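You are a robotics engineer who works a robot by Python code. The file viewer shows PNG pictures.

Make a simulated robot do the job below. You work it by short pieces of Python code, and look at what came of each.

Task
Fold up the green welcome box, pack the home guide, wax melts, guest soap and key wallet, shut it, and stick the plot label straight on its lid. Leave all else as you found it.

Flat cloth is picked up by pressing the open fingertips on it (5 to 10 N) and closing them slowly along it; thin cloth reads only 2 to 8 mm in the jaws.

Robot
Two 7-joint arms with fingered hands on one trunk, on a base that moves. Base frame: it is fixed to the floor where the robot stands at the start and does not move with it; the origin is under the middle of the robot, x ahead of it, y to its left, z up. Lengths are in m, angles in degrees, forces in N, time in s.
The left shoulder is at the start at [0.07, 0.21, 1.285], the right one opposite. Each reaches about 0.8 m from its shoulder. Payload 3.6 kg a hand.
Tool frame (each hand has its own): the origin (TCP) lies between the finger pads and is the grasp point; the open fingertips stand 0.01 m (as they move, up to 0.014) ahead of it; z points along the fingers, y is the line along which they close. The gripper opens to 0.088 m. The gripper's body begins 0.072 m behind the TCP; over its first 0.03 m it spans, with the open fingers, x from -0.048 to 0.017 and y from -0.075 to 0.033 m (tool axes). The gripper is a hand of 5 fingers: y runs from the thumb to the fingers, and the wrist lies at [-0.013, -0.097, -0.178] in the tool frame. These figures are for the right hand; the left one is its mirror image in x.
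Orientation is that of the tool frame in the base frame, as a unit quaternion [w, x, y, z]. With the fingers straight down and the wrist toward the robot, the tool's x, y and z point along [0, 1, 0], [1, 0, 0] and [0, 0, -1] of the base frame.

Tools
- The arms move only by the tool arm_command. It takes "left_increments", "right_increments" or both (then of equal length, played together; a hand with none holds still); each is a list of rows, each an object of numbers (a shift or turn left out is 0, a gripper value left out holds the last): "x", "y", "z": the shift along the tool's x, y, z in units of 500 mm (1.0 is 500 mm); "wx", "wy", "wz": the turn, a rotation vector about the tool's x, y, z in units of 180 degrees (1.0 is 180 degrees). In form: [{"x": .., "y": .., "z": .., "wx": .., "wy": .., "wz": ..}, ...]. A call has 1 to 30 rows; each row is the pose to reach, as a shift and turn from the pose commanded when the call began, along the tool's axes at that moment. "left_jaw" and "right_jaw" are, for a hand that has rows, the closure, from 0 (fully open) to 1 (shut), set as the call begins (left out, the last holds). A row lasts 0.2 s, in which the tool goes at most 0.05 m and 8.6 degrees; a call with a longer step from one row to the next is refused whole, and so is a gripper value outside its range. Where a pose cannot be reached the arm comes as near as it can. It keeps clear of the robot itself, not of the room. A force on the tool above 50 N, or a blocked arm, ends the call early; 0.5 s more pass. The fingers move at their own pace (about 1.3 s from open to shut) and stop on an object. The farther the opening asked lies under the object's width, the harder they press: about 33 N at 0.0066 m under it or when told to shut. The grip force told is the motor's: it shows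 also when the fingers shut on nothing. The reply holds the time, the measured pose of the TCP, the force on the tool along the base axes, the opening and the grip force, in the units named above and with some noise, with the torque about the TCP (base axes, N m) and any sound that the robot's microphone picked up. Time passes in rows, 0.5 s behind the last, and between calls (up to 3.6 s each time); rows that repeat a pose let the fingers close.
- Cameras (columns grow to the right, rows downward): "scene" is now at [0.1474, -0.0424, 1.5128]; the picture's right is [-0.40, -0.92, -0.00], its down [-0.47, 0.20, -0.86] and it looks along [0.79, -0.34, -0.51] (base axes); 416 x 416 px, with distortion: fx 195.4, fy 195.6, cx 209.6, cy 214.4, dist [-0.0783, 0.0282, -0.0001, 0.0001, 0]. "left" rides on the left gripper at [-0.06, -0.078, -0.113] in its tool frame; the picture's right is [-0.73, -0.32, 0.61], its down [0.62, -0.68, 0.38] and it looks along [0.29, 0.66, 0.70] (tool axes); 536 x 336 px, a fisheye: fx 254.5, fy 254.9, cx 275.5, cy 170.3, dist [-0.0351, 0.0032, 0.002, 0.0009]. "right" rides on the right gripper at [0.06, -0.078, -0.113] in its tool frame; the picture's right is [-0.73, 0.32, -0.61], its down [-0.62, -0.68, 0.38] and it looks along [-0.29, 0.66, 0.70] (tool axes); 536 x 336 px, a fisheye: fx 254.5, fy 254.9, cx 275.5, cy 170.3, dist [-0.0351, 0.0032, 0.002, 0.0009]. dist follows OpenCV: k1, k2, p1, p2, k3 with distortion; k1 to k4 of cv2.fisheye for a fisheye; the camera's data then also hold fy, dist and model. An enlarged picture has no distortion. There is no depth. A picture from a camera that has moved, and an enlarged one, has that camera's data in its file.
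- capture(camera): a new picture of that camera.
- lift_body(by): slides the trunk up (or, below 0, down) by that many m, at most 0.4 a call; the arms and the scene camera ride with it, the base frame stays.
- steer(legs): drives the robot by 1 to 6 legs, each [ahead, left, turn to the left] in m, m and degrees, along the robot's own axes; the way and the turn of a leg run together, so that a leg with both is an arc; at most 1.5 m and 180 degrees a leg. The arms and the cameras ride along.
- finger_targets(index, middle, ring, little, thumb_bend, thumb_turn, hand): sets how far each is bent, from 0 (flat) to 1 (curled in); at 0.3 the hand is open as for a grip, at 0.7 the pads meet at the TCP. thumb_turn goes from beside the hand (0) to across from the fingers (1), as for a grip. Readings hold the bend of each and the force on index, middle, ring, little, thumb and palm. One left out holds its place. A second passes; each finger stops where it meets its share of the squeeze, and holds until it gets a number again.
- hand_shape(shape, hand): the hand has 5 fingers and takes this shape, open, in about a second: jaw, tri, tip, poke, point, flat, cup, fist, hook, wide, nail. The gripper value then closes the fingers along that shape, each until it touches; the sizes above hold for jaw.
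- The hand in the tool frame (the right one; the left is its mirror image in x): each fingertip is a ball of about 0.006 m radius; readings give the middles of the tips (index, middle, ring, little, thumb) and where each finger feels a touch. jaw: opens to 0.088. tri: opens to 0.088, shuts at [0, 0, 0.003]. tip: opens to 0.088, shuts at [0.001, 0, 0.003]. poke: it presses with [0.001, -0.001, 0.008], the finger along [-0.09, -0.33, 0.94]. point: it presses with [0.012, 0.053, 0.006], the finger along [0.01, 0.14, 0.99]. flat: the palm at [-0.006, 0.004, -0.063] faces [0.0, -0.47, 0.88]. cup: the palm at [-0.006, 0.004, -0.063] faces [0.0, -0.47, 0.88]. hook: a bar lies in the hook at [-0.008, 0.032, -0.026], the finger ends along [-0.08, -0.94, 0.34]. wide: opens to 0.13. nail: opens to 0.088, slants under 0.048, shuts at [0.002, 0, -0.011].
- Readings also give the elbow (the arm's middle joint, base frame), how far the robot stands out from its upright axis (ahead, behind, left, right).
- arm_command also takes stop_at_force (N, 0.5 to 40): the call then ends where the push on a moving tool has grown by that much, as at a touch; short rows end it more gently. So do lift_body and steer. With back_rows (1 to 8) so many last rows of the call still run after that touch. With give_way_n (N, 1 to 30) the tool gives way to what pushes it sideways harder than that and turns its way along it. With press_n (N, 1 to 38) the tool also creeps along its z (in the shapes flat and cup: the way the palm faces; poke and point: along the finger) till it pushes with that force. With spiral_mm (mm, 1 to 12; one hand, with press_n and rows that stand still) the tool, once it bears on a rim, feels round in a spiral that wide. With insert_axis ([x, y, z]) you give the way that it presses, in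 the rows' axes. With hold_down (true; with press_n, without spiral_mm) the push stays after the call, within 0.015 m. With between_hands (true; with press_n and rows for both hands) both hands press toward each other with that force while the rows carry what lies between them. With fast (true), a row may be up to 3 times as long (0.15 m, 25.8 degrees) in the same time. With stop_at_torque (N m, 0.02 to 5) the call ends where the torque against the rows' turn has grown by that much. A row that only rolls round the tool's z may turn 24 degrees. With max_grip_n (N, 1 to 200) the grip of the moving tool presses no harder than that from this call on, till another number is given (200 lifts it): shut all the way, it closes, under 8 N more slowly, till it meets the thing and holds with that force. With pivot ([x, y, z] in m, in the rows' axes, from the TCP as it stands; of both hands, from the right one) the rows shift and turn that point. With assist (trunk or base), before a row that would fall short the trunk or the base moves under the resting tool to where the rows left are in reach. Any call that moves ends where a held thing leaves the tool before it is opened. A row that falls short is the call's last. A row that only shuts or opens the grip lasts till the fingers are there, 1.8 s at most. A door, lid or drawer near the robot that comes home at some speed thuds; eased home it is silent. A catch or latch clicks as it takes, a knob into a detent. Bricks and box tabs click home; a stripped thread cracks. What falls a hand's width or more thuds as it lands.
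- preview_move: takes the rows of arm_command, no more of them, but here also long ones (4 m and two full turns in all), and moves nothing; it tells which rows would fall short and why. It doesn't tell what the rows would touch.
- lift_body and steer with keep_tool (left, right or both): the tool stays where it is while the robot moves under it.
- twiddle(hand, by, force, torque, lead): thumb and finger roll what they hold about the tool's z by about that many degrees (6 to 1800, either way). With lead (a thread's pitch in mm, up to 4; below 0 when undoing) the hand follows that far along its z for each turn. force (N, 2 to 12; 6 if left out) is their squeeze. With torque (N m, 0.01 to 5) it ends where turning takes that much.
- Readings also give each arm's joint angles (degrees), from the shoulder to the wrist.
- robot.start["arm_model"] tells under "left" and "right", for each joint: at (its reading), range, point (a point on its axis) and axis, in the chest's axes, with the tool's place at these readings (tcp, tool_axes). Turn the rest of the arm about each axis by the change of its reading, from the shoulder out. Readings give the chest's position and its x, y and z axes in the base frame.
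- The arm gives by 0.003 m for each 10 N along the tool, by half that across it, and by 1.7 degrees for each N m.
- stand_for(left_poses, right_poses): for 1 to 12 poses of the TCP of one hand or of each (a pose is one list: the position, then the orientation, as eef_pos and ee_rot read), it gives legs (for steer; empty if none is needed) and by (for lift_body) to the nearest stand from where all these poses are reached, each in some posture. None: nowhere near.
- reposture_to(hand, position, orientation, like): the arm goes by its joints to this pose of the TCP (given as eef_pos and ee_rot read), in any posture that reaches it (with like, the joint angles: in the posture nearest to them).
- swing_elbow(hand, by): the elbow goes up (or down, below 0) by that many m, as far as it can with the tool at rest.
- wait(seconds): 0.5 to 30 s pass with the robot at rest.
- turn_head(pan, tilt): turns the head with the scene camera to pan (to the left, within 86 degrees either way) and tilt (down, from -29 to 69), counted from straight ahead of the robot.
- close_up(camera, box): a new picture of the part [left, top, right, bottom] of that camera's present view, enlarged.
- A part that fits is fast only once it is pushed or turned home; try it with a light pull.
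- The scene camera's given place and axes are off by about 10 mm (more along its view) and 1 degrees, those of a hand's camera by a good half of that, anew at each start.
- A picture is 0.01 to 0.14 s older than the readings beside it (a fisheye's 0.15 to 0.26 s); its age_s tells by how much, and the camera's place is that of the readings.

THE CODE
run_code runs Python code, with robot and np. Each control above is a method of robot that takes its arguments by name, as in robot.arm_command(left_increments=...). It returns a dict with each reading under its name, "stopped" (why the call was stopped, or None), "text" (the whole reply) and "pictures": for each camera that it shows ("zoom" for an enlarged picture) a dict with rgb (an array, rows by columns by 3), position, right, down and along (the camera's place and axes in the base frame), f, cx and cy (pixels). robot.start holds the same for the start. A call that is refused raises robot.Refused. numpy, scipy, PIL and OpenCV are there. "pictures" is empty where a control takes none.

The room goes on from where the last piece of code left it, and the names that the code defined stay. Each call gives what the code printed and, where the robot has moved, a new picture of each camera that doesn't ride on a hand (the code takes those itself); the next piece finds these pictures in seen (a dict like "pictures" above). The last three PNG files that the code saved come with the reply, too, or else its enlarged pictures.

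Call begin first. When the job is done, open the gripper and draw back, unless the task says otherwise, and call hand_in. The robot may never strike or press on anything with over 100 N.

Request:
begin()

```text
The code runs in /workdir/runs/start0.
clock: 0.0
left_eef_pos: [0.5459, 0.0354, 1.1337]
left_ee_rot: [-0.001, 0.707, 0.707, 0.0]
left_ft_force: [-0.4, -0.5, -0.5]
left_wrist_torque: [-0.01, 0.0, -0.01]
left_finger_gap: 0.0875
left_grip_force: 0.0
left_shape: jaw
left_bend: [0.3, 0.3, 0.3, 0.3, 0.3, 0.97]
left_finger forces: [0.1, 0.1, 0.0, 0.1, 0.0, 0.1]
left_fingertips: [[-0.0048, 0.0489, 0.0021], [0.0089, 0.0501, 0.003], [0.0222, 0.0499, 0.0], [0.036, 0.0479, -0.0162], [0.0, -0.0506, 0.0009]]
left_joint angles: [96.9, 27.6, -93.4, 104.9, 59.4, -80.9, 80.7]
left_elbow: [0.3523, 0.3283, 1.3174]
right_eef_pos: [0.3103, -0.3818, 1.0343]
right_ee_rot: [-0.001, 0.707, 0.707, -0.001]
right_ft_force: [0.4, -0.6, 0.0]
right_wrist_torque: [0.01, -0.03, 0.01]
right_finger_gap: 0.0876
right_grip_force: 0.1
right_shape: jaw
right_bend: [0.3, 0.3, 0.3, 0.3, 0.3, 0.97]
right_finger forces: [0.0, 0.0, 0.1, 0.1, 0.0, 0.1]
right_fingertips: [[0.0051, 0.0497, 0.0018], [-0.0094, 0.0498, 0.0027], [-0.0229, 0.0498, 0.0001], [-0.0357, 0.048, -0.0159], [0.0004, -0.0499, 0.0006]]
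right_joint angles: [-37.6, 38.2, 46.0, 143.5, 54.9, -80.8, 9.4]
right_elbow: [-0.0518, -0.4167, 1.0935]
trunk travel left (down, up): [-0.821, 0.119]
robot x, y, heading: [-0.0031, 0.0004, 0.1]
stands out: [0.61, 0.267, 0.384, 0.492]
chest position: [0.0014, -0.0013, 1.2853]
chest axes: [[1.0, 0.0, -0.0018], [0.0, 1.0, 0.0009], [0.0018, -0.0009, 1.0]]
head pan, tilt: [-23.4, 30.6]
at 0 s; pictures: scene
```

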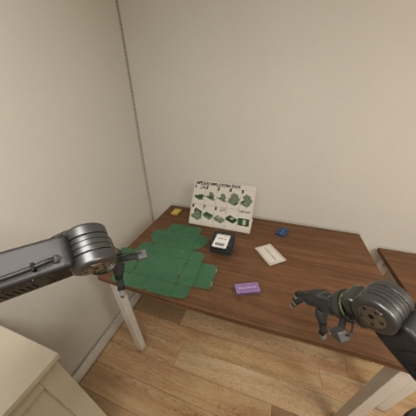

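```python
from PIL import Image
import json
print(robot.start.keys())
print(robot.start['arm_model'])
r=robot.close_up(camera='scene',box=[180,170,265,245])
print(r['text'])
p=r['pictures']['zoom']; print({k:v for k,v in p.items() if k!='rgb'}, p['rgb'].shape)
Image.fromarray(p['rgb']).save('a.png')
r=robot.close_up(camera='scene',box=[100,190,230,320])
Image.fromarray(r['pictures']['zoom']['rgb']).save('b.png')
r=robot.close_up(camera='scene',box=[195,200,305,310])
Image.fromarray(r['pictures']['zoom']['rgb']).save('c.png')
```

```text
dict_keys(['stopped', 'text', 'clock', 'left_eef_pos', 'left_ee_rot', 'left_ft_force', 'left_wrist_torque', 'left_finger_gap', 'left_grip_force', 'left_shape', 'left_bend', 'left_finger forces', 'left_fingertips', 'left_joint angles', 'left_elbow', 'right_eef_pos', 'right_ee_rot', 'right_ft_force', 'right_wrist_torque', 'right_finger_gap', 'right_grip_force', 'right_shape', 'right_bend', 'right_finger forces', 'right_fingertips', 'right_joint angles', 'right_elbow', 'trunk travel left (down, up)', 'robot x, y, heading', 'stands out', 'chest position', 'chest axes', 'head pan, tilt', 'pictures', 'arm_model'])
{'left': {'at': [96.89, 27.6, -93.37, 104.9, 59.38, -80.9, 80.67], 'range': [[-66.0, 170.0], [-23.0, 147.0], [-147.0, 147.0], [2.0, 144.0], [-164.0, 164.0], [-81.0, 81.0], [-172.0, 172.0]], 'point': [[0.0677, 0.1436, 0.0001], [0.0677, 0.2115, 0.0001], [0.1486, 0.2541, 0.01], [0.3511, 0.3279, 0.033], [0.4002, 0.2435, 0.0334], [0.4446, 0.0506, 0.0277], [0.4778, 0.0506, -0.0162]], 'axis': [[0.0, -1.0, 0.0009], [-0.1218, 0.0009, 0.9926], [-0.8796, -0.4634, -0.1075], [0.0946, 0.0511, -0.9942], [-0.2243, 0.9741, 0.0287], [-0.7865, -0.1636, -0.5956], [-0.6037, -0.0002, 0.7972]], 'slides': [False, False, False, False, False, False, False], 'tcp':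 [0.542, 0.038, -0.1499], 'tool_axes': [[-0.0013, 1.0, -0.0007], [1.0, 0.0013, 0.0024], [0.0024, -0.0007, -1.0]]}, 'right': {'at': [-37.59, 38.19, 46.05, 143.54, 54.93, -80.78, 9.39], 'range': [[-66.0, 170.0], [-23.0, 147.0], [-147.0, 147.0], [2.0, 144.0], [-164.0, 164.0], [-81.0, 81.0], [-172.0, 172.0]], 'point': [[0.0677, -0.1412, 0.0004], [0.0677, -0.2091, 0.0005], [0.0237, -0.2661, -0.0569], [-0.0551, -0.4154, -0.1927], [0.0372, -0.4243, -0.1622], [0.21, -0.3923, -0.071], [0.2433, -0.3924, -0.1148]], 'axis': [[0.0, -1.0, 0.0009], [-0.7935, 0.0006, 0.6085], [-0.4783, -0.6189, -0.6231], [-0.3101, -0.5448, 0.7791], [0.8729, 0.1615, 0.4604], [0.1301, -0.9865, 0.0995], [0.604, -0.0007, -0.797]], 'slides': [False, False, False, False, False, False, False], 'tcp': [0.3074, -0.3799, -0.2486], 'tool_axes': [[0.0, 1.0, -0.0009], [1.0, 0.0, 0.0027], [0.0027, -0.0009, -1.0]]}}
4.85 times; it has an f, cx and cy of its own
{'position': array([ 0.1474, -0.0424,  1.5128]), 'right': array([-3.968e-01, -9.179e-01, -1.000e-04]), 'down': array([-0.469 ,  0.2029, -0.8596]), 'along': array([ 0.789, -0.341, -0.511]), 'f': 947.8, 'cx': 144.4, 'cy': 241.7, 'age_s': 0.043} (416, 416, 3)
at 0 s; pictures: a.png, b.png, c.png
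```

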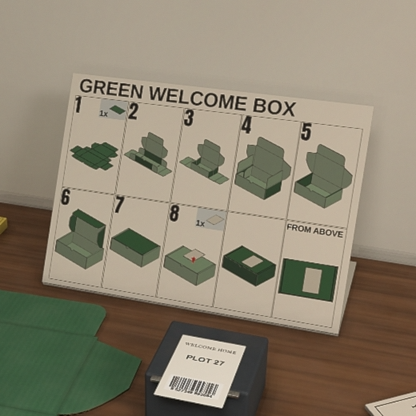

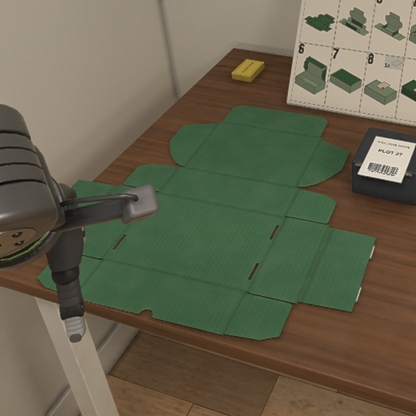

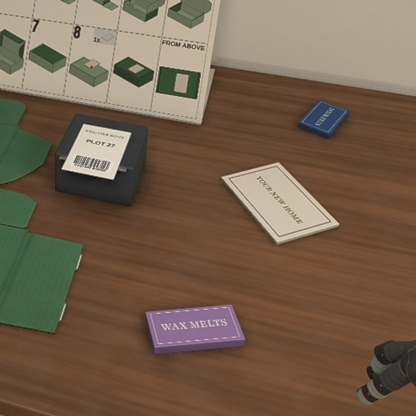

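```python
def save(img,name,scale=1):
    im=Image.fromarray(img)
    if scale!=1: im=im.resize((int(im.width*scale),int(im.height*scale)),Image.LANCZOS)
    im.save(name)
def zoom(cam,box,name=None,scale=2):
    r=robot.close_up(camera=cam,box=[int(b) for b in box]); p=r['pictures']['zoom']
    if name: save(p['rgb'],name,scale)
    return p
zoom('scene',[188,178,260,238],'a.png',2.4)
l=robot.capture(camera='left'); save(l['pictures']['left']['rgb'],'b.png',2)
r=robot.capture(camera='right'); save(r['pictures']['right']['rgb'],'c.png',2)
print({k:v for k,v in l['pictures']['left'].items() if k!='rgb'})
print({k:v for k,v in robot.start['pictures']['scene'].items() if k!='rgb'})
```

```text
{'position': array([ 0.4682, -0.0242,  1.2469]), 'right': array([-0.321 , -0.7263, -0.6078]), 'down': array([-0.6821,  0.6225, -0.3836]), 'along': array([ 0.6569,  0.2915, -0.6952]), 'f': 254.5, 'cx': 275.5, 'cy': 170.3, 'fy': 254.9, 'dist': array([-0.0351,  0.0032,  0.002 ,  0.0009]), 'model': 'fisheye', 'age_s': 0.165}
{'position': array([ 0.1474, -0.0424,  1.5128]), 'right': array([-3.968e-01, -9.179e-01, -1.000e-04]), 'down': array([-0.469 ,  0.2029, -0.8596]), 'along': array([ 0.789, -0.341, -0.511]), 'f': 195.4, 'cx': 209.6, 'cy': 214.4, 'fy': 195.6, 'dist': array([-0.0783,  0.0282, -0.0001,  0.0001,  0.    ]), 'model': 'radial', 'age_s': 0.043}
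at 0 s; pictures: a.png, b.png, c.png
```

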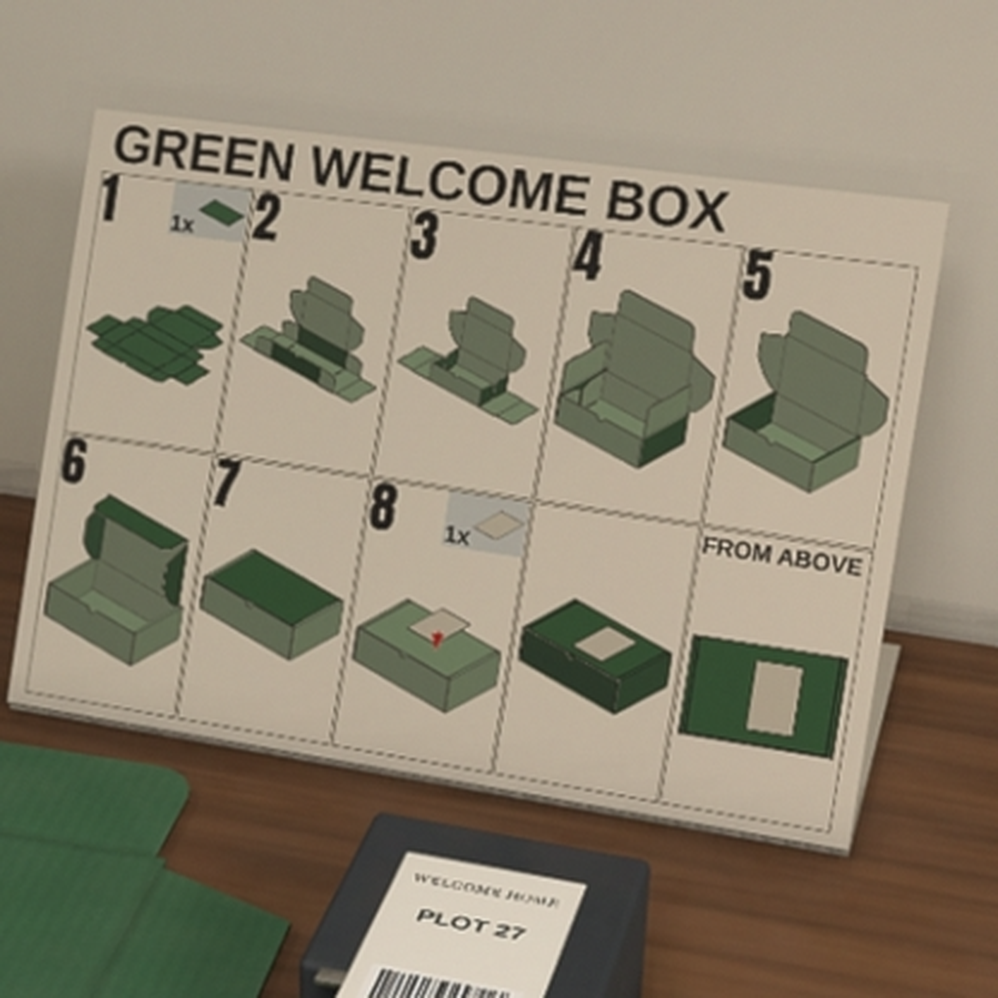

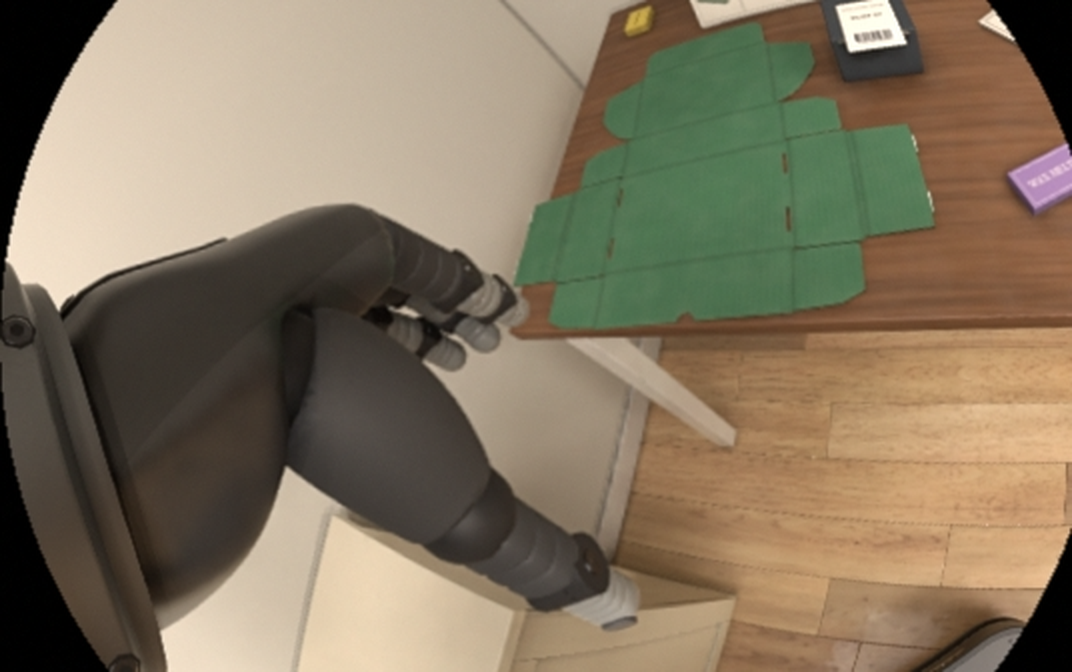

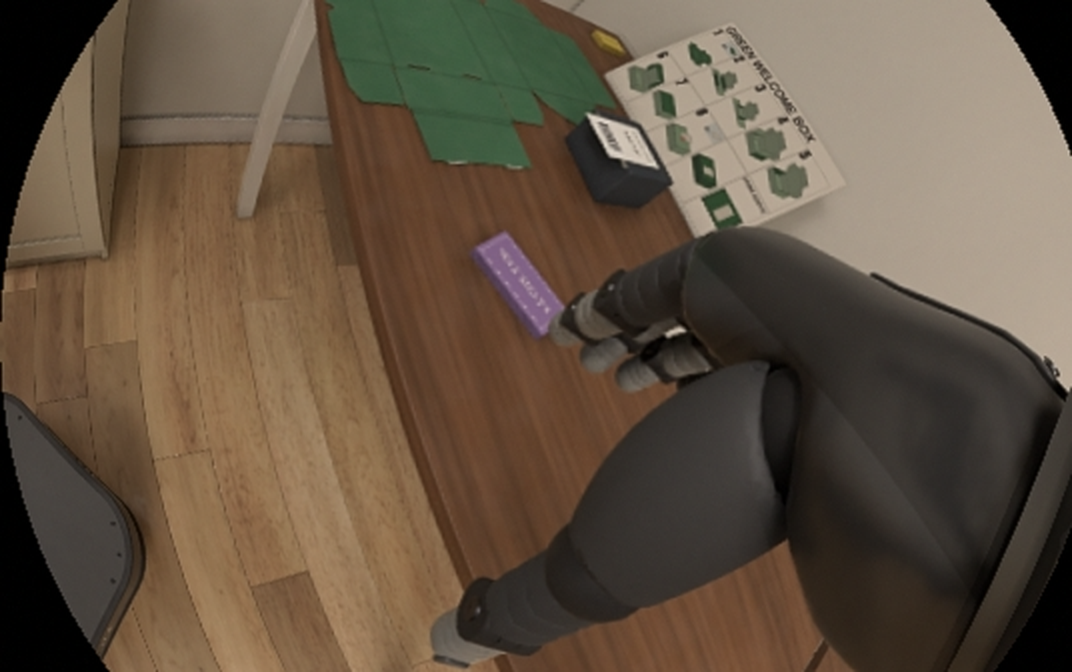

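```python
import cv2
from scipy.spatial.transform import Rotation as Rot
from scipy.optimize import least_squares
def camR(p): return np.array([p['right'],p['down'],p['along']],float)
def Kof(p): return np.array([[p['f'],0,p['cx']],[0,p.get('fy',p['f']),p['cy']],[0,0,1.]])
def ray(p,uv):
    uv=np.array(uv,float).reshape(-1,1,2)
    m=p.get('model')
    if m=='fisheye': n=cv2.fisheye.undistortPoints(uv,Kof(p),np.array(p['dist'],float)).reshape(-1,2)
    elif m=='radial': n=cv2.undistortPointsIter(uv,Kof(p),np.array(p['dist'],float),None,None,(3,50,1e-9)).reshape(-1,2)
    else: n=(uv.reshape(-1,2)-[p['cx'],p['cy']])/p['f']
    d=np.c_[n,np.ones(len(n))]@camR(p)
    d/=np.linalg.norm(d,axis=1,keepdims=True)
    return d if len(d)>1 else d[0]
def proj(p,X):
    X=np.array(X,float); sh=X.shape[:-1]; X=X.reshape(-1,3)
    c=(X-p['position'])@camR(p).T
    m=p.get('model'); K=Kof(p)
    if m=='fisheye':
        r=np.hypot(c[:,0],c[:,1]); th=np.arctan2(r,c[:,2]); k=p['dist']
        td=th*(1+k[0]*th**2+k[1]*th**4+k[2]*th**6+k[3]*th**8)
        n=c[:,:2]*(td/np.maximum(r,1e-9))[:,None]
    else:
        n=c[:,:2]/np.maximum(c[:,2:],1e-6)
        if m=='radial':
            k=p['dist']; r2=(n**2).sum(1); f=1+k[0]*r2+k[1]*r2**2+k[4]*r2**3
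            x,y=n[:,0],n[:,1]
            n=np.c_[x*f+2*k[2]*x*y+k[3]*(r2+2*x*x), y*f+k[2]*(r2+2*y*y)+2*k[3]*x*y]
    uv=np.c_[K[0,0]*n[:,0]+K[0,2],K[1,1]*n[:,1]+K[1,2]]
    return uv.reshape(sh+(2,))
def onz(p,uv,z):
    d=ray(p,uv); o=np.array(p['position'])
    t=(z-o[2])/d[...,2]
    return o+d*np.array(t)[...,None]
def tri(obs):
    A=np.zeros((3,3));b=np.zeros(3);L=[]
    for p,uv in obs:
        d=ray(p,uv);M=np.eye(3)-np.outer(d,d);A+=M;b+=M@p['position'];L.append((M,p['position']))
    X=np.linalg.solve(A,b)
    return X,[round(float(np.linalg.norm(M@(X-o))),4) for M,o in L]
np.set_printoptions(precision=4,suppress=True,linewidth=160)
S0=robot.start['pictures']['scene']; L0=l['pictures']['left']; R0=r['pictures']['right']
zb=zoom('scene',[100,190,230,320]); zc=zoom('scene',[195,200,305,310])
# corners: right flap far, right flap near, front ear right near
print(tri([(zb,(376,237)),(L0,(909/2,124/2)),(R0,(530/2,168/2))]))
print(tri([(zb,(351,316)),(L0,(933/2,227/2)),(R0,(432/2,160/2))]))
print(tri([(zb,(253,271)),(L0,(788/2,218/2)),(R0,(420/2,67/2))]))
print(tri([(zb,(248,69)),(L0,(639/2,19/2)),(R0,(608/2,41/2))]))
```

```text
(array([ 0.783 , -0.3521,  0.7905]), [0.0074, 0.0059, 0.0079])
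(array([ 0.6711, -0.2601,  0.7837]), [0.0081, 0.008, 0.0056])
(array([ 0.7957, -0.1507,  0.7909]), [0.0075, 0.0086, 0.008])
(array([ 1.3514, -0.291 ,  0.8149]), [0.0106, 0.0074, 0.0106])
at 0 s; pictures: 008_zoom.png, 009_zoom.png
```

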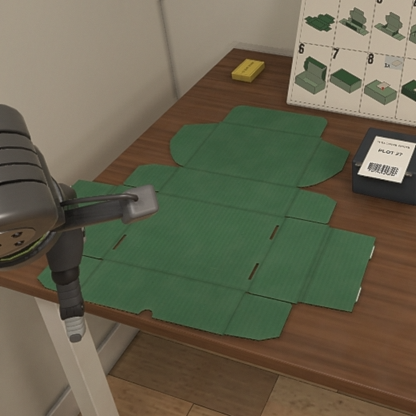

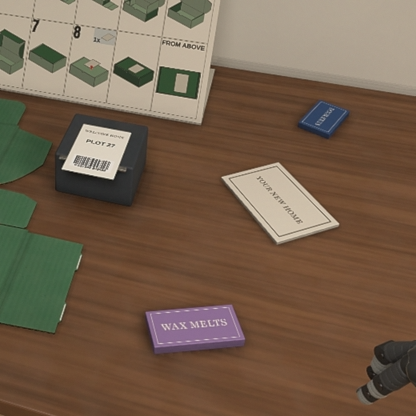

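```python
def ortho(p,z,x0,x1,y0,y1,res=0.001,grid=0.1,T=None):
    # picture: up = +x, left = +y
    xs=np.arange(x1,x0,-res); ys=np.arange(y1,y0,-res)
    X,Y=np.meshgrid(xs,ys,indexing='ij')
    P=np.stack([X,Y,np.full_like(X,z)],-1)
    if T is not None: P=P@T[:3,:3].T+T[:3,3]
    uv=proj(p,P).astype(np.float32)
    im=cv2.remap(p['rgb'],uv[...,0],uv[...,1],cv2.INTER_CUBIC)
    im=np.ascontiguousarray(im)
    if grid:
        ov=im.copy()
        for x in np.arange(np.ceil(x0/grid)*grid,x1,grid):
            i=int(round((x1-x)/res)); cv2.line(ov,(0,i),(im.shape[1],i),(255,255,0),1); cv2.putText(im,'%.2f'%x,(2,i-2),0,0.4,(255,255,255),1);cv2.putText(ov,'%.2f'%x,(2,i-2),0,0.4,(255,255,255),1)
        for y in np.arange(np.ceil(y0/grid)*grid,y1,grid):
            j=int(round((y1-y)/res)); cv2.line(ov,(j,0),(j,im.shape[0]),(255,255,0),1); cv2.putText(im,'%.2f'%y,(j+2,12),0,0.4,(255,255,255),1);cv2.putText(ov,'%.2f'%y,(j+2,12),0,0.4,(255,255,255),1)
        im=cv2.addWeighted(im,0.7,ov,0.3,0)
    return im
save(ortho(S0,0.79,-0.1,1.7,-1.5,0.6,0.002),'a.png')
ims=[]
for pan,tilt in [(45,45),(0,60),(-70,45),(86,50)]:
    r=robot.turn_head(pan=pan,tilt=tilt)
    p=r['pictures'].get('scene') or robot.capture(camera='scene')['pictures']['scene']
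    ims.append(p)
save(np.vstack([np.hstack([ims[0]['rgb'],ims[1]['rgb']]),np.hstack([ims[2]['rgb'],ims[3]['rgb']])]),'b.png',1.3)
look0=ims
print(r['text'])
```

```text
clock: 7.9
left_eef_pos: [0.5458, 0.0358, 1.1335]
left_ee_rot: [-0.001, 0.707, 0.707, 0.0]
left_ft_force: [0.3, 0.4, -0.1]
left_wrist_torque: [-0.01, 0.02, 0.03]
left_finger_gap: 0.0875
left_grip_force: 0.1
left_shape: jaw
left_bend: [0.3, 0.3, 0.3, 0.3, 0.3, 0.97]
left_finger forces: [0.1, 0.0, 0.1, 0.1, 0.0, 0.0]
left_fingertips: [[-0.0048, 0.0489, 0.0021], [0.0089, 0.0501, 0.003], [0.0222, 0.0499, 0.0], [0.036, 0.0479, -0.0162], [0.0, -0.0506, 0.0009]]
left_joint angles: [96.9, 27.6, -93.4, 104.9, 59.4, -80.9, 80.6]
left_elbow: [0.3523, 0.3283, 1.3174]
right_eef_pos: [0.3102, -0.3817, 1.0347]
right_ee_rot: [-0.001, 0.707, 0.707, -0.001]
right_ft_force: [-0.1, -0.4, -0.1]
right_wrist_torque: [-0.03, -0.01, -0.02]
right_finger_gap: 0.0876
right_grip_force: 0.0
right_shape: jaw
right_bend: [0.3, 0.3, 0.3, 0.3, 0.3, 0.97]
right_finger forces: [0.0, 0.1, 0.0, 0.0, 0.1, 0.0]
right_fingertips: [[0.0051, 0.0497, 0.0018], [-0.0094, 0.0498, 0.0027], [-0.0229, 0.0498, 0.0001], [-0.0357, 0.048, -0.0159], [0.0004, -0.0499, 0.0006]]
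right_joint angles: [-37.5, 38.3, 46.1, 143.5, 55.1, -80.9, 9.5]
right_elbow: [-0.0514, -0.4179, 1.0948]
trunk travel left (down, up): [-0.821, 0.119]
robot x, y, heading: [-0.0031, 0.0004, 0.1]
stands out: [0.61, 0.267, 0.384, 0.492]
chest position: [0.0014, -0.0012, 1.2853]
chest axes: [[1.0, 0.0, -0.0018], [0.0, 1.0, 0.0009], [0.0018, -0.0009, 1.0]]
head pan, tilt: [86.0, 50.0]
at 8 s; pictures: scene, a.png, b.png
```

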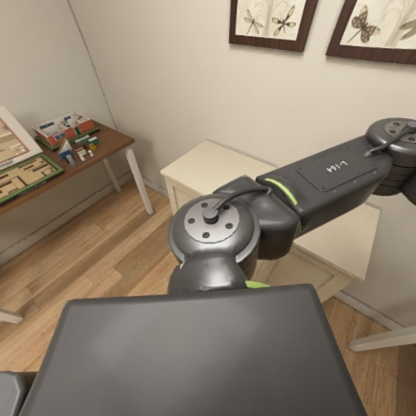

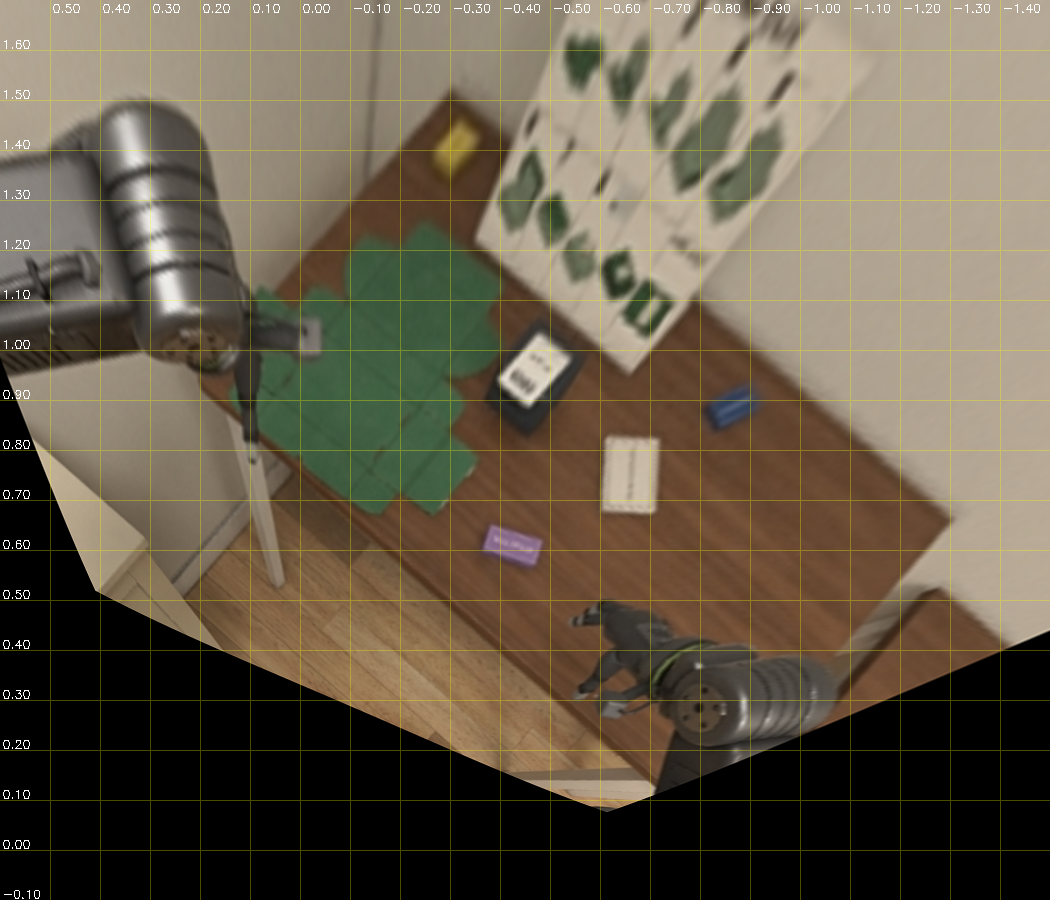

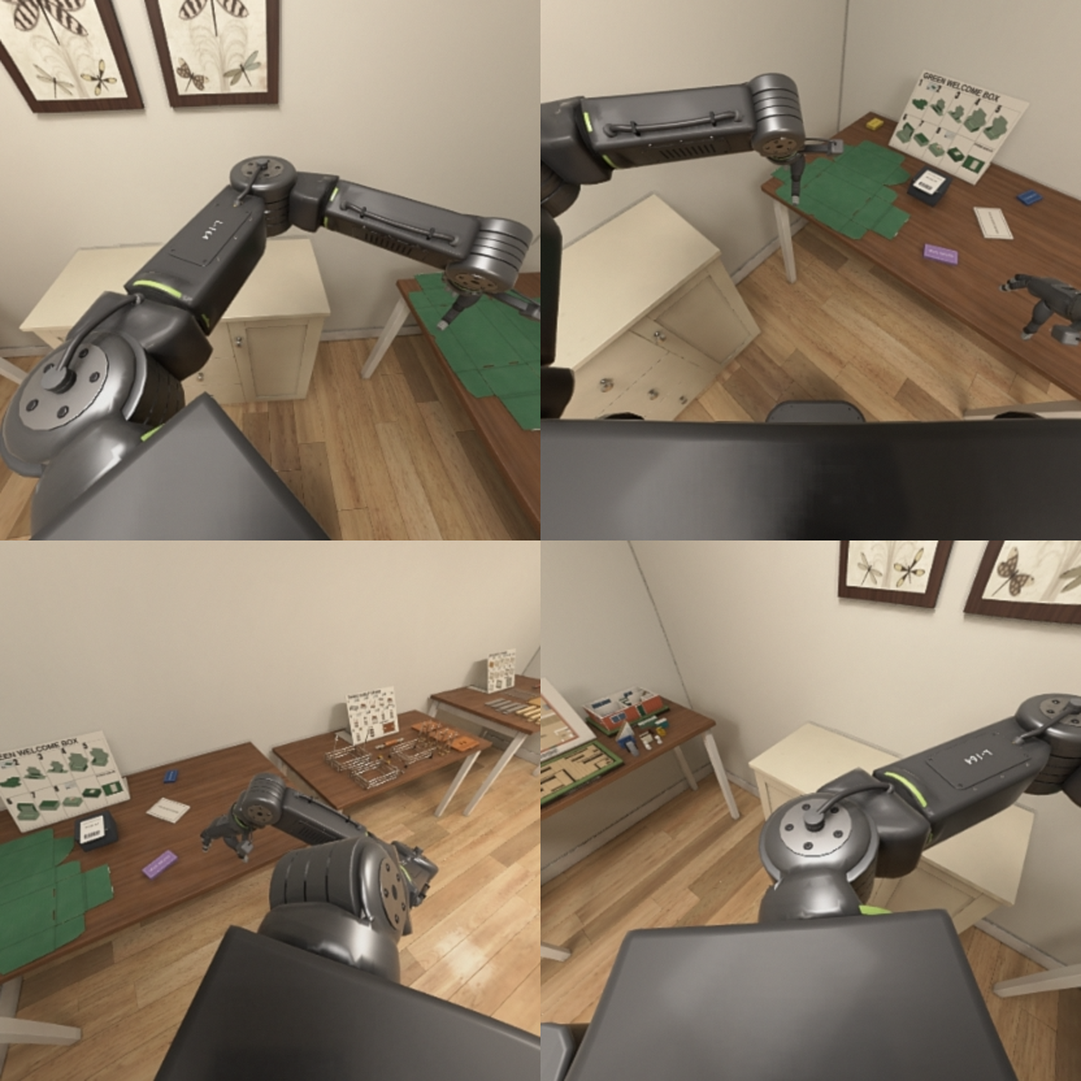

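```python
def mkT(yaw,o=(0,0,0)):
    T=np.eye(4);T[:3,:3]=Rot.from_euler('z',yaw,degrees=True).as_matrix();T[:3,3]=o;return T
TT=mkT(-42)
save(np.hstack([ortho(look0[1],0.0,-0.4,1.3,-0.7,1.3,0.003,T=TT),ortho(look0[0],0.0,-0.4,1.3,-0.7,1.3,0.003,T=TT)]),'a.png')
save(np.hstack([ortho(look0[1],0.79,-0.4,1.4,-0.7,1.3,0.003,T=TT),ortho(look0[0],0.79,-0.4,1.4,-0.7,1.3,0.003,T=TT)]),'b.png')
r=robot.turn_head(pan=-20,tilt=35)
```

```text
at 10 s; pictures: scene, a.png, b.png
```

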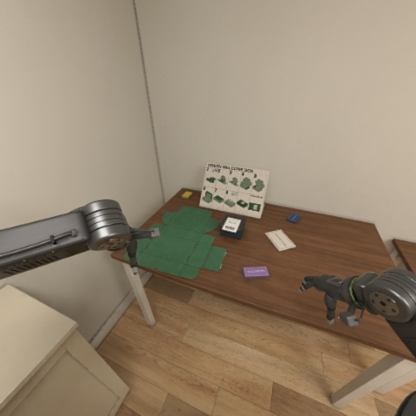

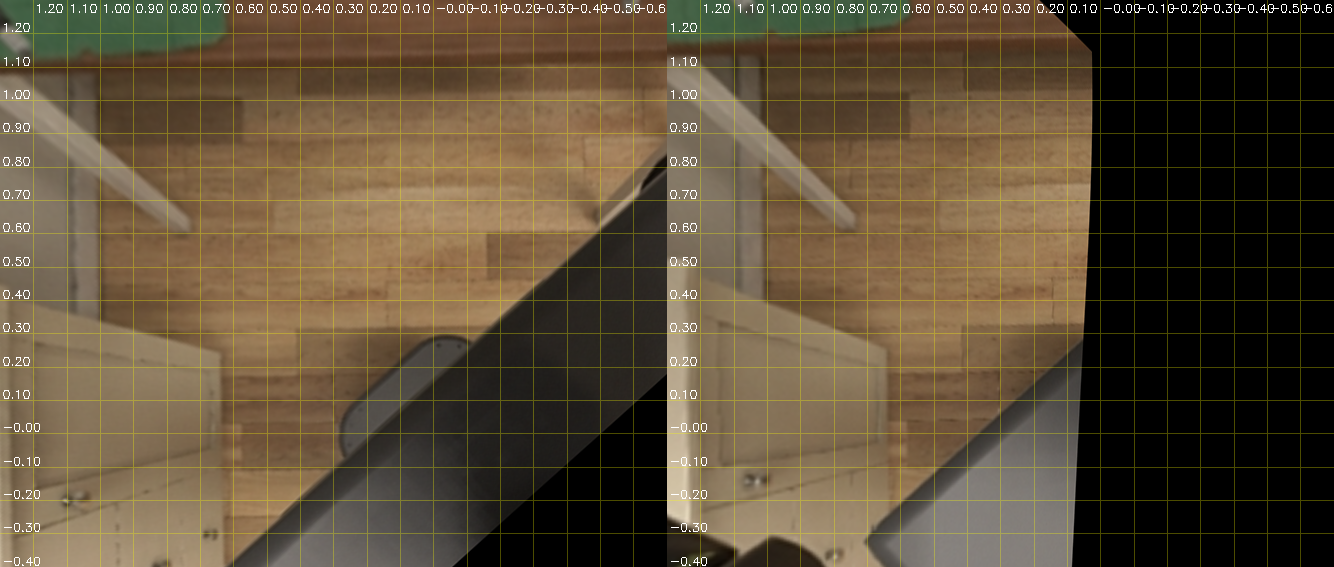

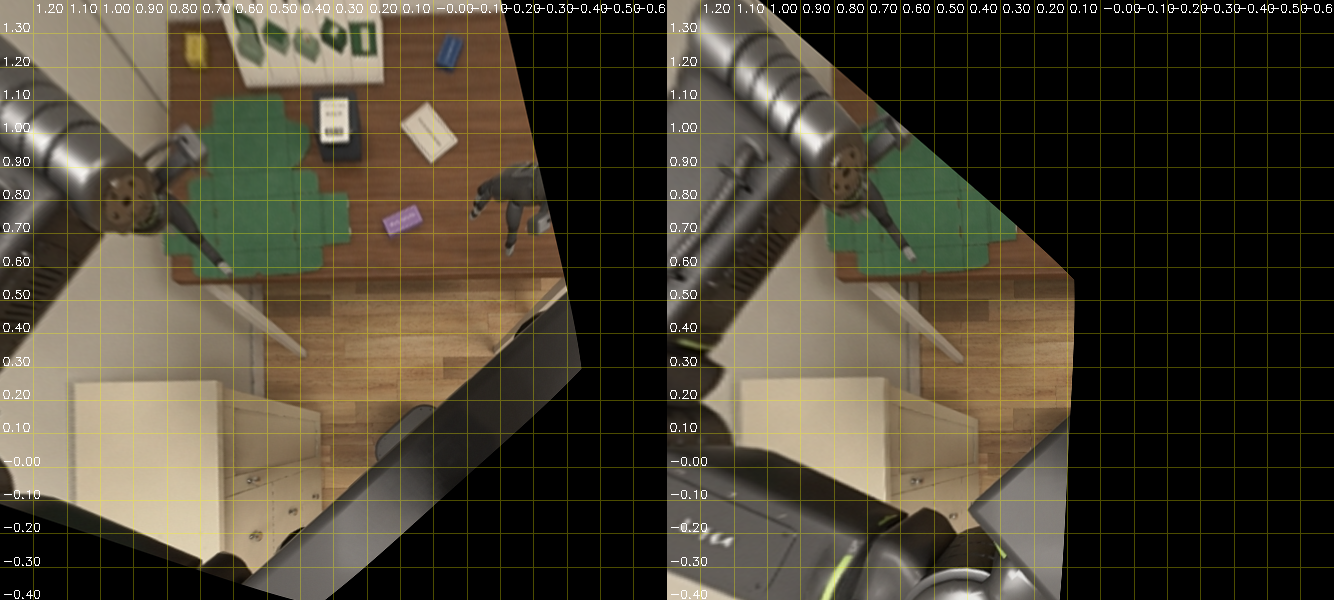

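```python
print(robot.start['left_eef_pos'],robot.start['left_ee_rot'],robot.start['chest axes'], type(robot.start['left_eef_pos']))
print([m for m in dir(robot) if not m.startswith('_')])
YAW=-41.1
RW=Rot.from_euler('z',YAW,degrees=True).as_matrix()   # table axes in base
def toW(v): return np.array(v,float)@RW
def toB(v): return np.array(v,float)@RW.T
def q2R(q): q=np.array(q,float); return Rot.from_quat([q[1],q[2],q[3],q[0]]).as_matrix()
def R2q(R): q=Rot.from_matrix(R).as_quat(); return [float(q[3]),float(q[0]),float(q[1]),float(q[2])]
def picW(p):
    p=dict(p)
    for k in ('position','right','down','along'): p[k]=toW(p[k])
    return p
ST={}
def upd(r):
    for k,v in r.items():
        if k not in('pictures','text'): ST[k]=v
    ST['text']=r['text']
    return r
upd(r)
def pose(h): return toW(ST[h+'_eef_pos']), RW.T@q2R(ST[h+'_ee_rot'])
def force(h): return toW(ST[h+'_ft_force'])
def cap(cam): return picW(robot.capture(camera=cam)['pictures'][cam])
def zoom(cam,box,name=None,scale=2):
    r=robot.close_up(camera=cam,box=[int(b) for b in box]); p=picW(r['pictures']['zoom'])
    if name: save(p['rgb'],name,scale)
    return p
AM=robot.start['arm_model']
def fk(h,q,full=False):
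    m=AM[h]; R=np.eye(3); t=np.zeros(3); pts=[];axs=[]
    for i in range(7):
        p=np.array(m['point'][i]);a=np.array(m['axis'][i]);a=a/np.linalg.norm(a)
        pts.append(R@p+t); axs.append(R@a)
        Ri=Rot.from_rotvec(a*np.radians(q[i]-m['at'][i])).as_matrix()
        t=R@(p-Ri@p)+t; R=R@Ri
    P=R@np.array(m['tcp'])+t; Rt=R@np.array(m['tool_axes']).T
    return (P,Rt,np.array(pts),np.array(axs)) if full else (P,Rt)
def chest(): return toW(ST['chest position']), RW.T@np.array(ST['chest axes']).T
def rob():
    x,y,hd=ST['robot x, y, heading']; w=toW([x,y,0]); return np.array([w[0],w[1],hd-YAW])
def show(hs=('left','right')):
    for h in hs:
        p,R=pose(h)
        print(h,'p',p,'z',R[:,2].round(2),'y',R[:,1].round(2),'F',force(h).round(1),'gap',ST[h+'_finger_gap'],'q',ST[h+'_joint angles'],'ff',ST[h+'_finger forces'])
    print('t',ST['clock'],'rob',rob(),'chest z',ST['chest position'][2],'stopped',ST.get('stopped'))
show()
for h in ('left','right'):
    c,C=chest();P,Rt=fk(h,ST[h+'_joint angles']);print(c+C@P, (C@Rt).round(3))
    print(fk(h,[0,0,0,0,0,0,0],True))
```

```text
[0.5459, 0.0354, 1.1337] [-0.001, 0.707, 0.707, 0.0] [[1.0, 0.0, -0.0018], [0.0, 1.0, 0.0009], [0.0018, -0.0009, 1.0]] <class 'list'>
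['Refused', 'start']
left p [0.3878 0.3858 1.1335] z [-0.  0. -1.] y [ 0.75  0.66 -0.  ] F [-0.1 -0.1 -0.1] gap 0.0875 q [96.9, 27.6, -93.3, 104.9, 59.4, -80.9, 80.6] ff [0.0, 0.0, 0.0, 0.0, 0.1, 0.0]
right p [ 0.4846 -0.0838  1.0347] z [-0. -0. -1.] y [ 0.75  0.66 -0.  ] F [0.2 0.2 0.3] gap 0.0876 q [-37.6, 38.3, 46.1, 143.5, 55.1, -80.9, 9.5] ff [0.0, 0.0, 0.0, 0.0, 0.0, 0.0]
t 10.2 rob [-0.0026 -0.0017 41.2   ] chest z 1.2853 stopped None
[0.3852 0.3847 1.135 ] [[-0.658  0.753  0.001]
 [ 0.753  0.658  0.   ]
 [-0.     0.001 -1.   ]]
(array([ 0.0397,  0.1982, -0.7984]), array([[-0.0001,  0.7998, -0.6003],
       [ 1.    , -0.0004, -0.0006],
       [-0.0008, -0.6003, -0.7998]]), array([[ 0.0677,  0.1436,  0.0001],
       [ 0.0678,  0.2115,  0.    ],
       [ 0.0679,  0.2114, -0.0919],
       [ 0.0974,  0.2112, -0.3067],
       [ 0.0685,  0.2111, -0.3999],
       [ 0.0689,  0.2109, -0.598 ],
       [ 0.069 ,  0.2109, -0.653 ]]), array([[ 0.    , -1.    ,  0.0009],
       [ 1.    ,  0.    ,  0.0018],
       [-0.0018,  0.0009,  1.    ],
       [ 0.0001, -1.    ,  0.0009],
       [-0.0019,  0.0009,  1.    ],
       [ 0.0001, -1.    ,  0.0008],
       [-0.0018,  0.0008,  1.    ]]))
[ 0.4826 -0.0845  1.0359] [[-0.657  0.754 -0.002]
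 [ 0.754  0.657  0.   ]
 [ 0.002 -0.002 -1.   ]]
(array([ 0.0396, -0.1972, -0.7979]), array([[-0.    ,  0.7997, -0.6003],
       [ 1.    , -0.0005, -0.0007],
       [-0.0009, -0.6003, -0.7997]]), array([[ 0.0677, -0.1412,  0.0004],
       [ 0.0677, -0.2091,  0.0005],
       [ 0.0679, -0.2092, -0.0916],
       [ 0.0974, -0.2094, -0.3062],
       [ 0.0684, -0.2094, -0.3995],
       [ 0.0689, -0.2096, -0.5975],
       [ 0.069 , -0.2097, -0.6525]]), array([[ 0.    , -1.    ,  0.0009],
       [-1.    ,  0.0001, -0.0019],
       [ 0.0019, -0.001 , -1.    ],
       [ 0.0001, -1.    ,  0.0009],
       [ 0.0019, -0.0009, -1.    ],
       [ 0.0001, -1.    ,  0.0009],
       [ 0.0019, -0.0009, -1.    ]]))
at 10 s; pictures: none, as the robot has not moved
```

```python
def drive(x,y,hd,**kw):
    c=rob(); d=np.array([x-c[0],y-c[1]]); a=np.radians(c[2])
    loc=np.array([[np.cos(a),np.sin(a)],[-np.sin(a),np.cos(a)]])@d
    legs=[]
    if np.linalg.norm(d)>0.003: legs.append([float(loc[0]),float(loc[1]),0.0])
    if abs(hd-c[2])>0.4: legs.append([0.0,0.0,float(hd-c[2])])
    r=upd(robot.steer(legs=legs,**kw)); print('drive',rob(),r['stopped']); return r
upd(robot.steer(legs=[[0,0,-41.2]]))
drive(0.18,0.28,0)
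upd(robot.turn_head(pan=18,tilt=52))
show()
S1=cap('scene'); L1=cap('left')
save(L1['rgb'],'a.png',2)
```

```text
drive [ 0.1768  0.2839 -0.4   ] None
left p [0.723  0.3195 1.1339] z [-0.  0. -1.] y [ 1. -0. -0.] F [-0.   0.4  0. ] gap 0.0875 q [96.9, 27.6, -93.4, 104.9, 59.4, -80.9, 80.6] ff [0.0, 0.0, 0.1, 0.0, 0.1, 0.0]
right p [ 0.4852 -0.0991  1.0353] z [-0.  0. -1.] y [ 1. -0. -0.] F [ 0.9  1.1 -0.1] gap 0.0876 q [-37.6, 38.3, 46.1, 143.5, 55.1, -80.9, 9.5] ff [0.1, 0.0, 0.0, 0.1, 0.0, 0.1]
t 17.0 rob [ 0.1768  0.2839 -0.4   ] chest z 1.2858 stopped None
at 17 s; pictures: scene, a.png
```

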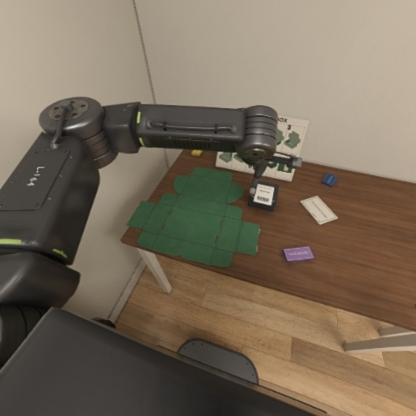

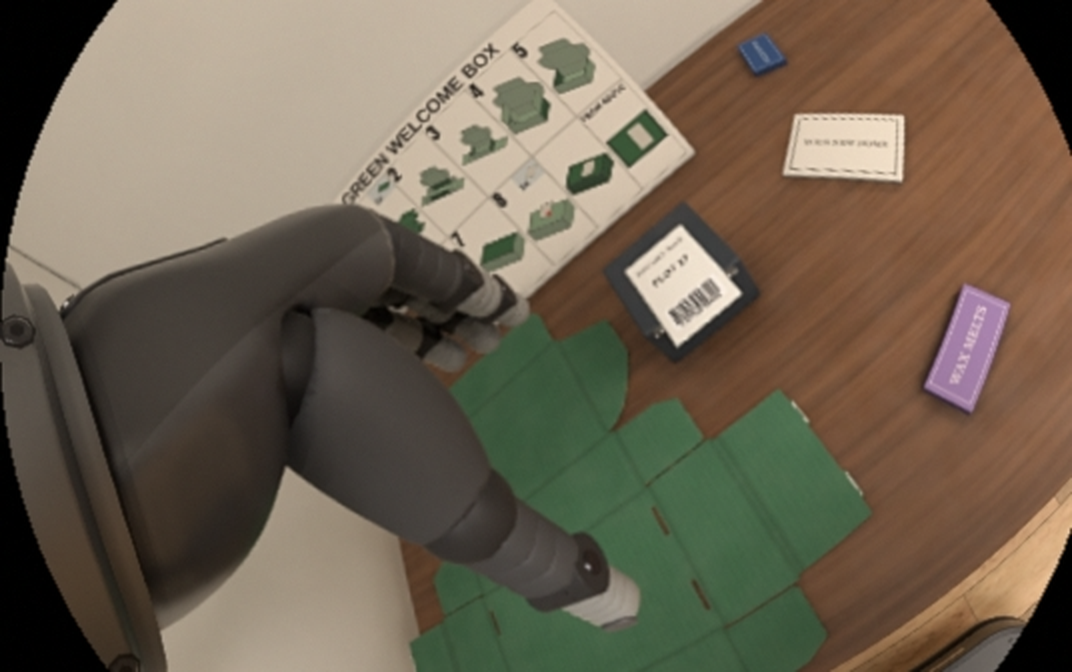

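```python
Z1=zoom('scene',[124,150,264,290],'a.png',2.4)
Z2=zoom('left',[290,90,390,190],'b.png',2)
Z3=zoom('left',[200,0,350,150],'c.png',2.4)
```

```text
at 17 s; pictures: a.png, b.png, c.png
```

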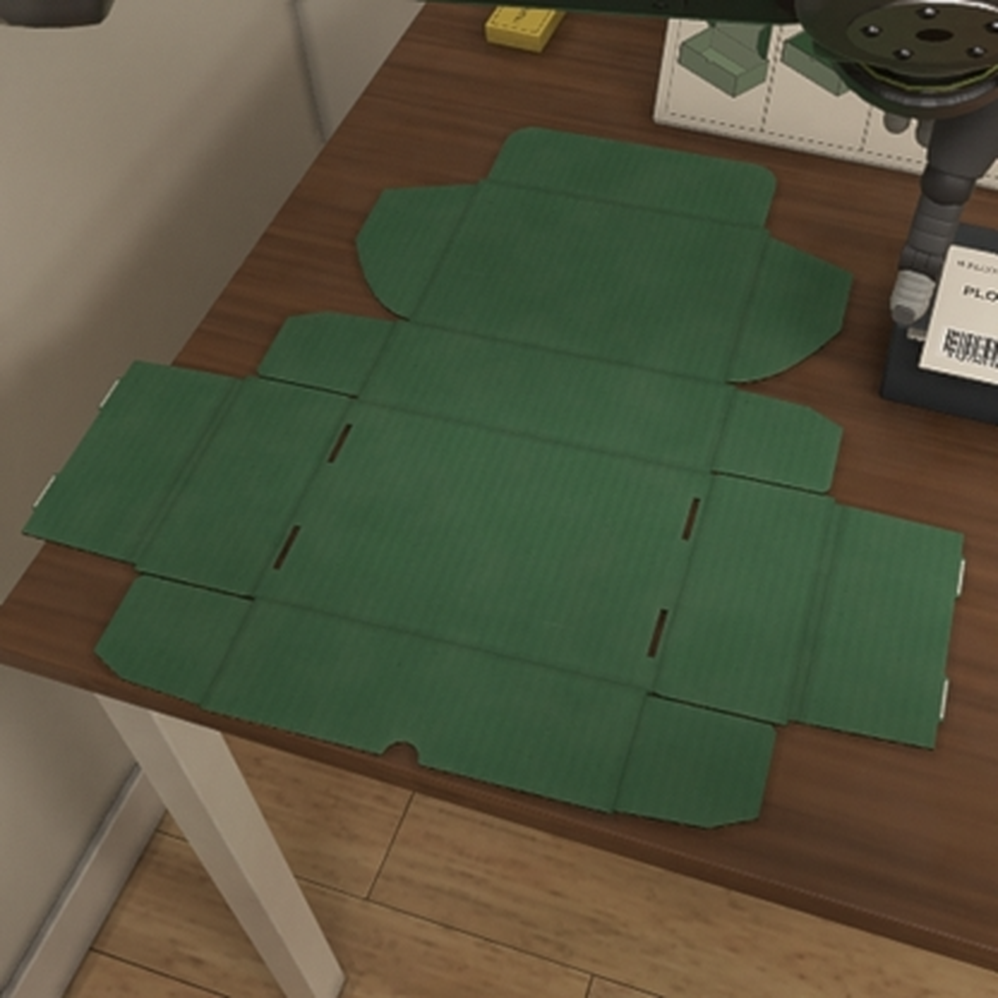

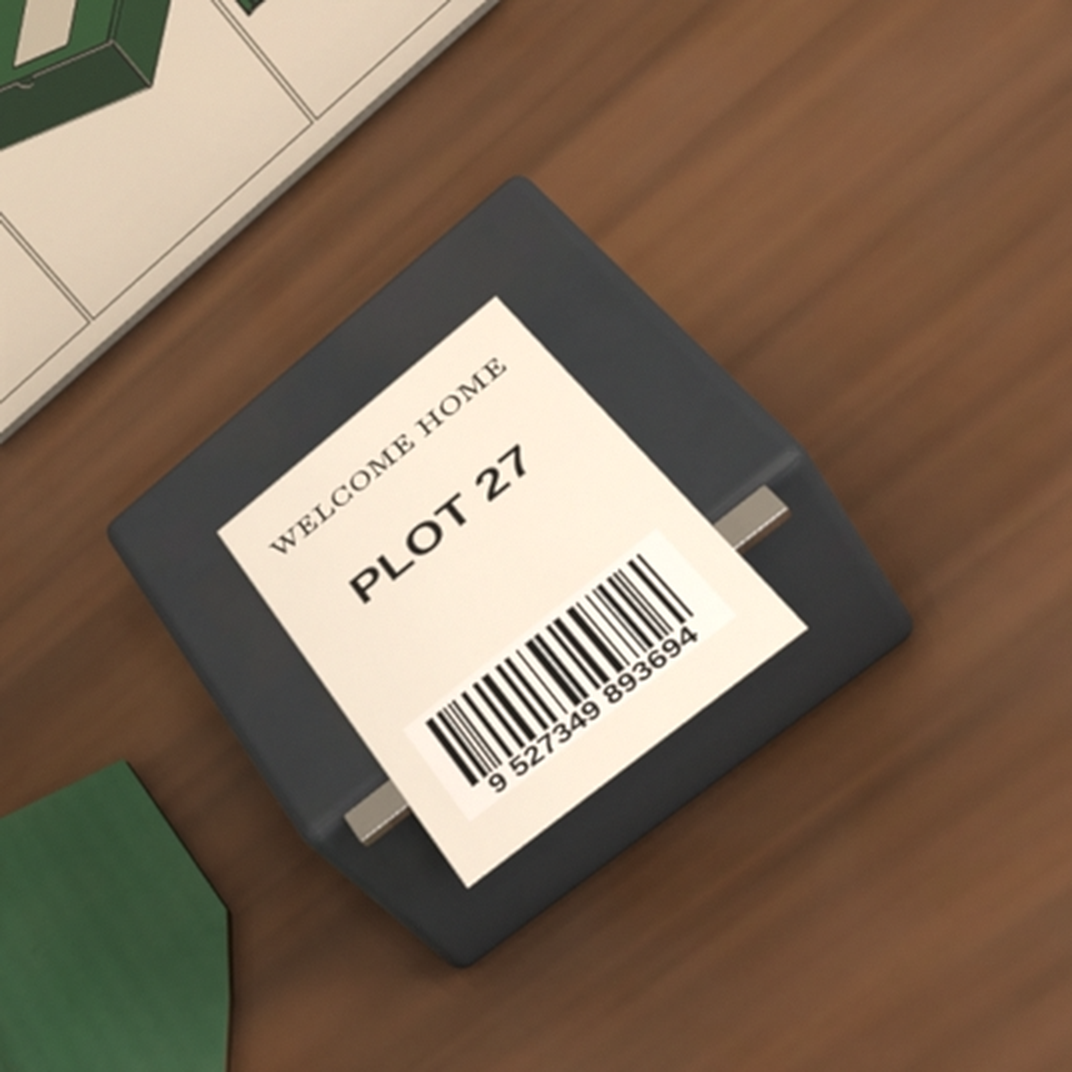

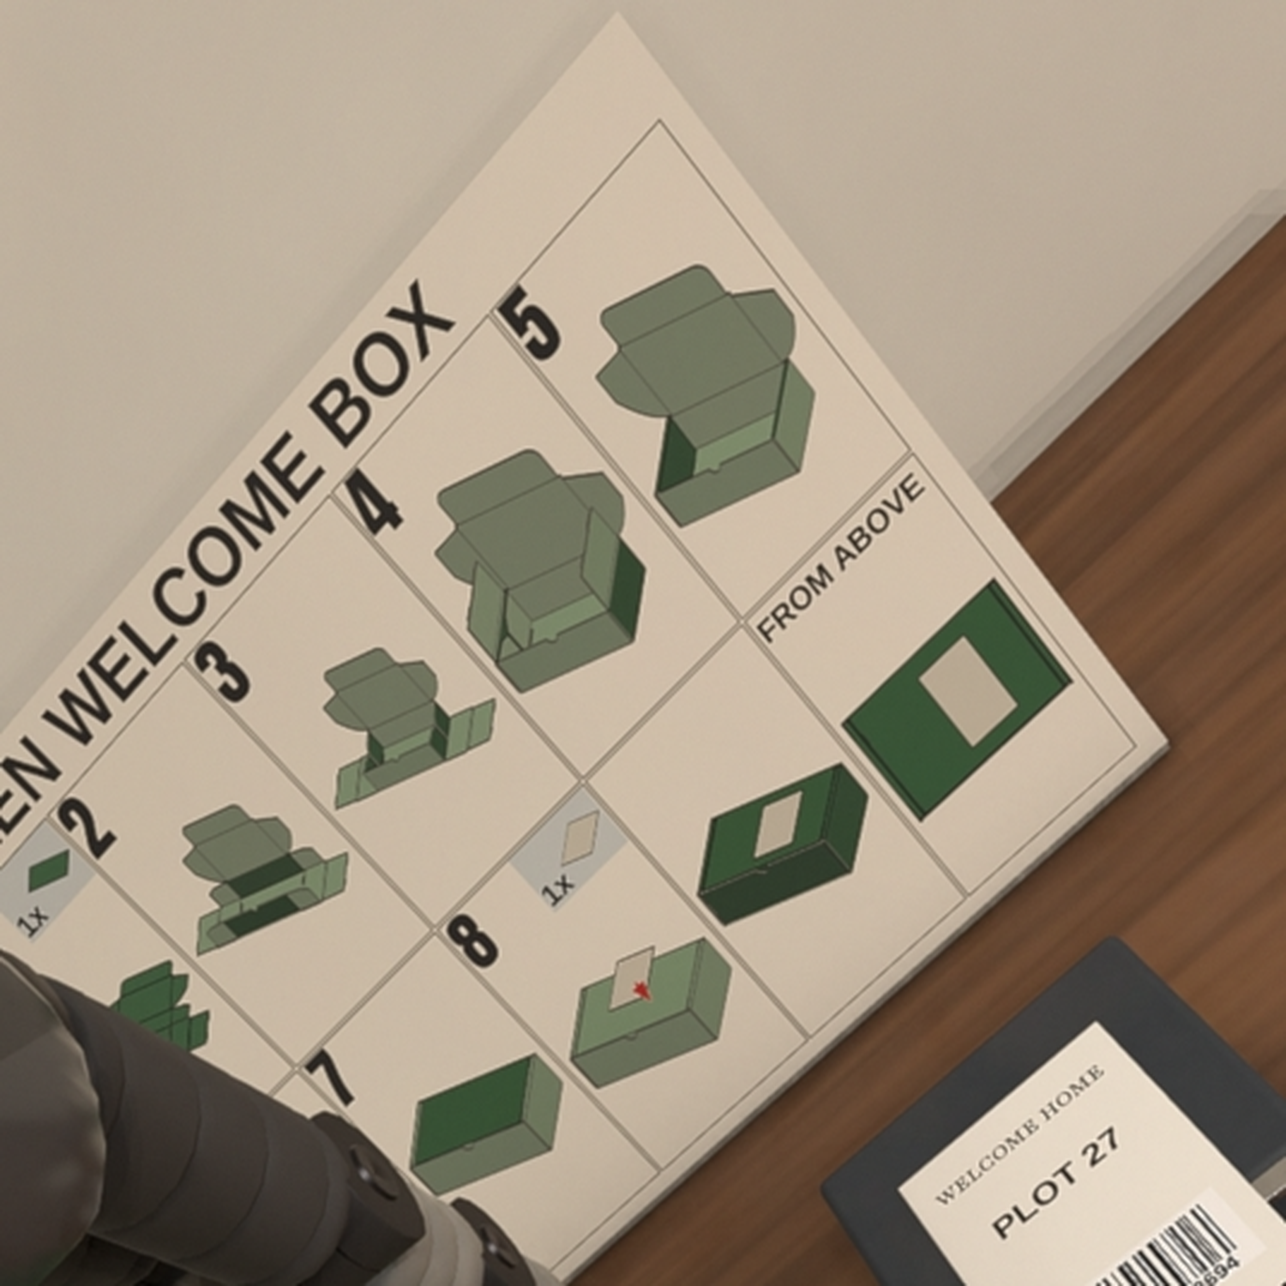

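```python
save(ortho(Z1,0.79,0.52,1.16,0.20,0.88,0.0006,0.05),'a.png')
s=2.4
print(tri([(Z1,(962/s,534/s)),(L1,(779/2,390/2)),(picW(L0),(909/2,124/2)),(picW(R0),(530/2,168/2)),(picW(zb),(376,237))]))
print(tri([(Z1,(934/s,748/s)),(L1,(872/2,513/2)),(picW(L0),(933/2,227/2)),(picW(R0),(432/2,160/2))]))
print(tri([(L1,(872/2,513/2)),(picW(L0),(933/2,227/2))]))
print(tri([(Z1,(934/s,748/s)),(picW(zb),(354,316))]))
print(Z1['rgb'].shape,Z2['rgb'].shape)
```

```text
(array([0.8307, 0.2533, 0.7835]), [0.0035, 0.0084, 0.0033, 0.01, 0.0089])
(array([0.6809, 0.2492, 0.7832]), [0.0072, 0.005, 0.0033, 0.0075])
(array([0.6824, 0.2518, 0.7871]), [0.002, 0.002])
(array([0.699 , 0.2397, 0.7527]), [0.0008, 0.0008])
(416, 416, 3) (536, 536, 3)
at 17 s; pictures: a.png
```

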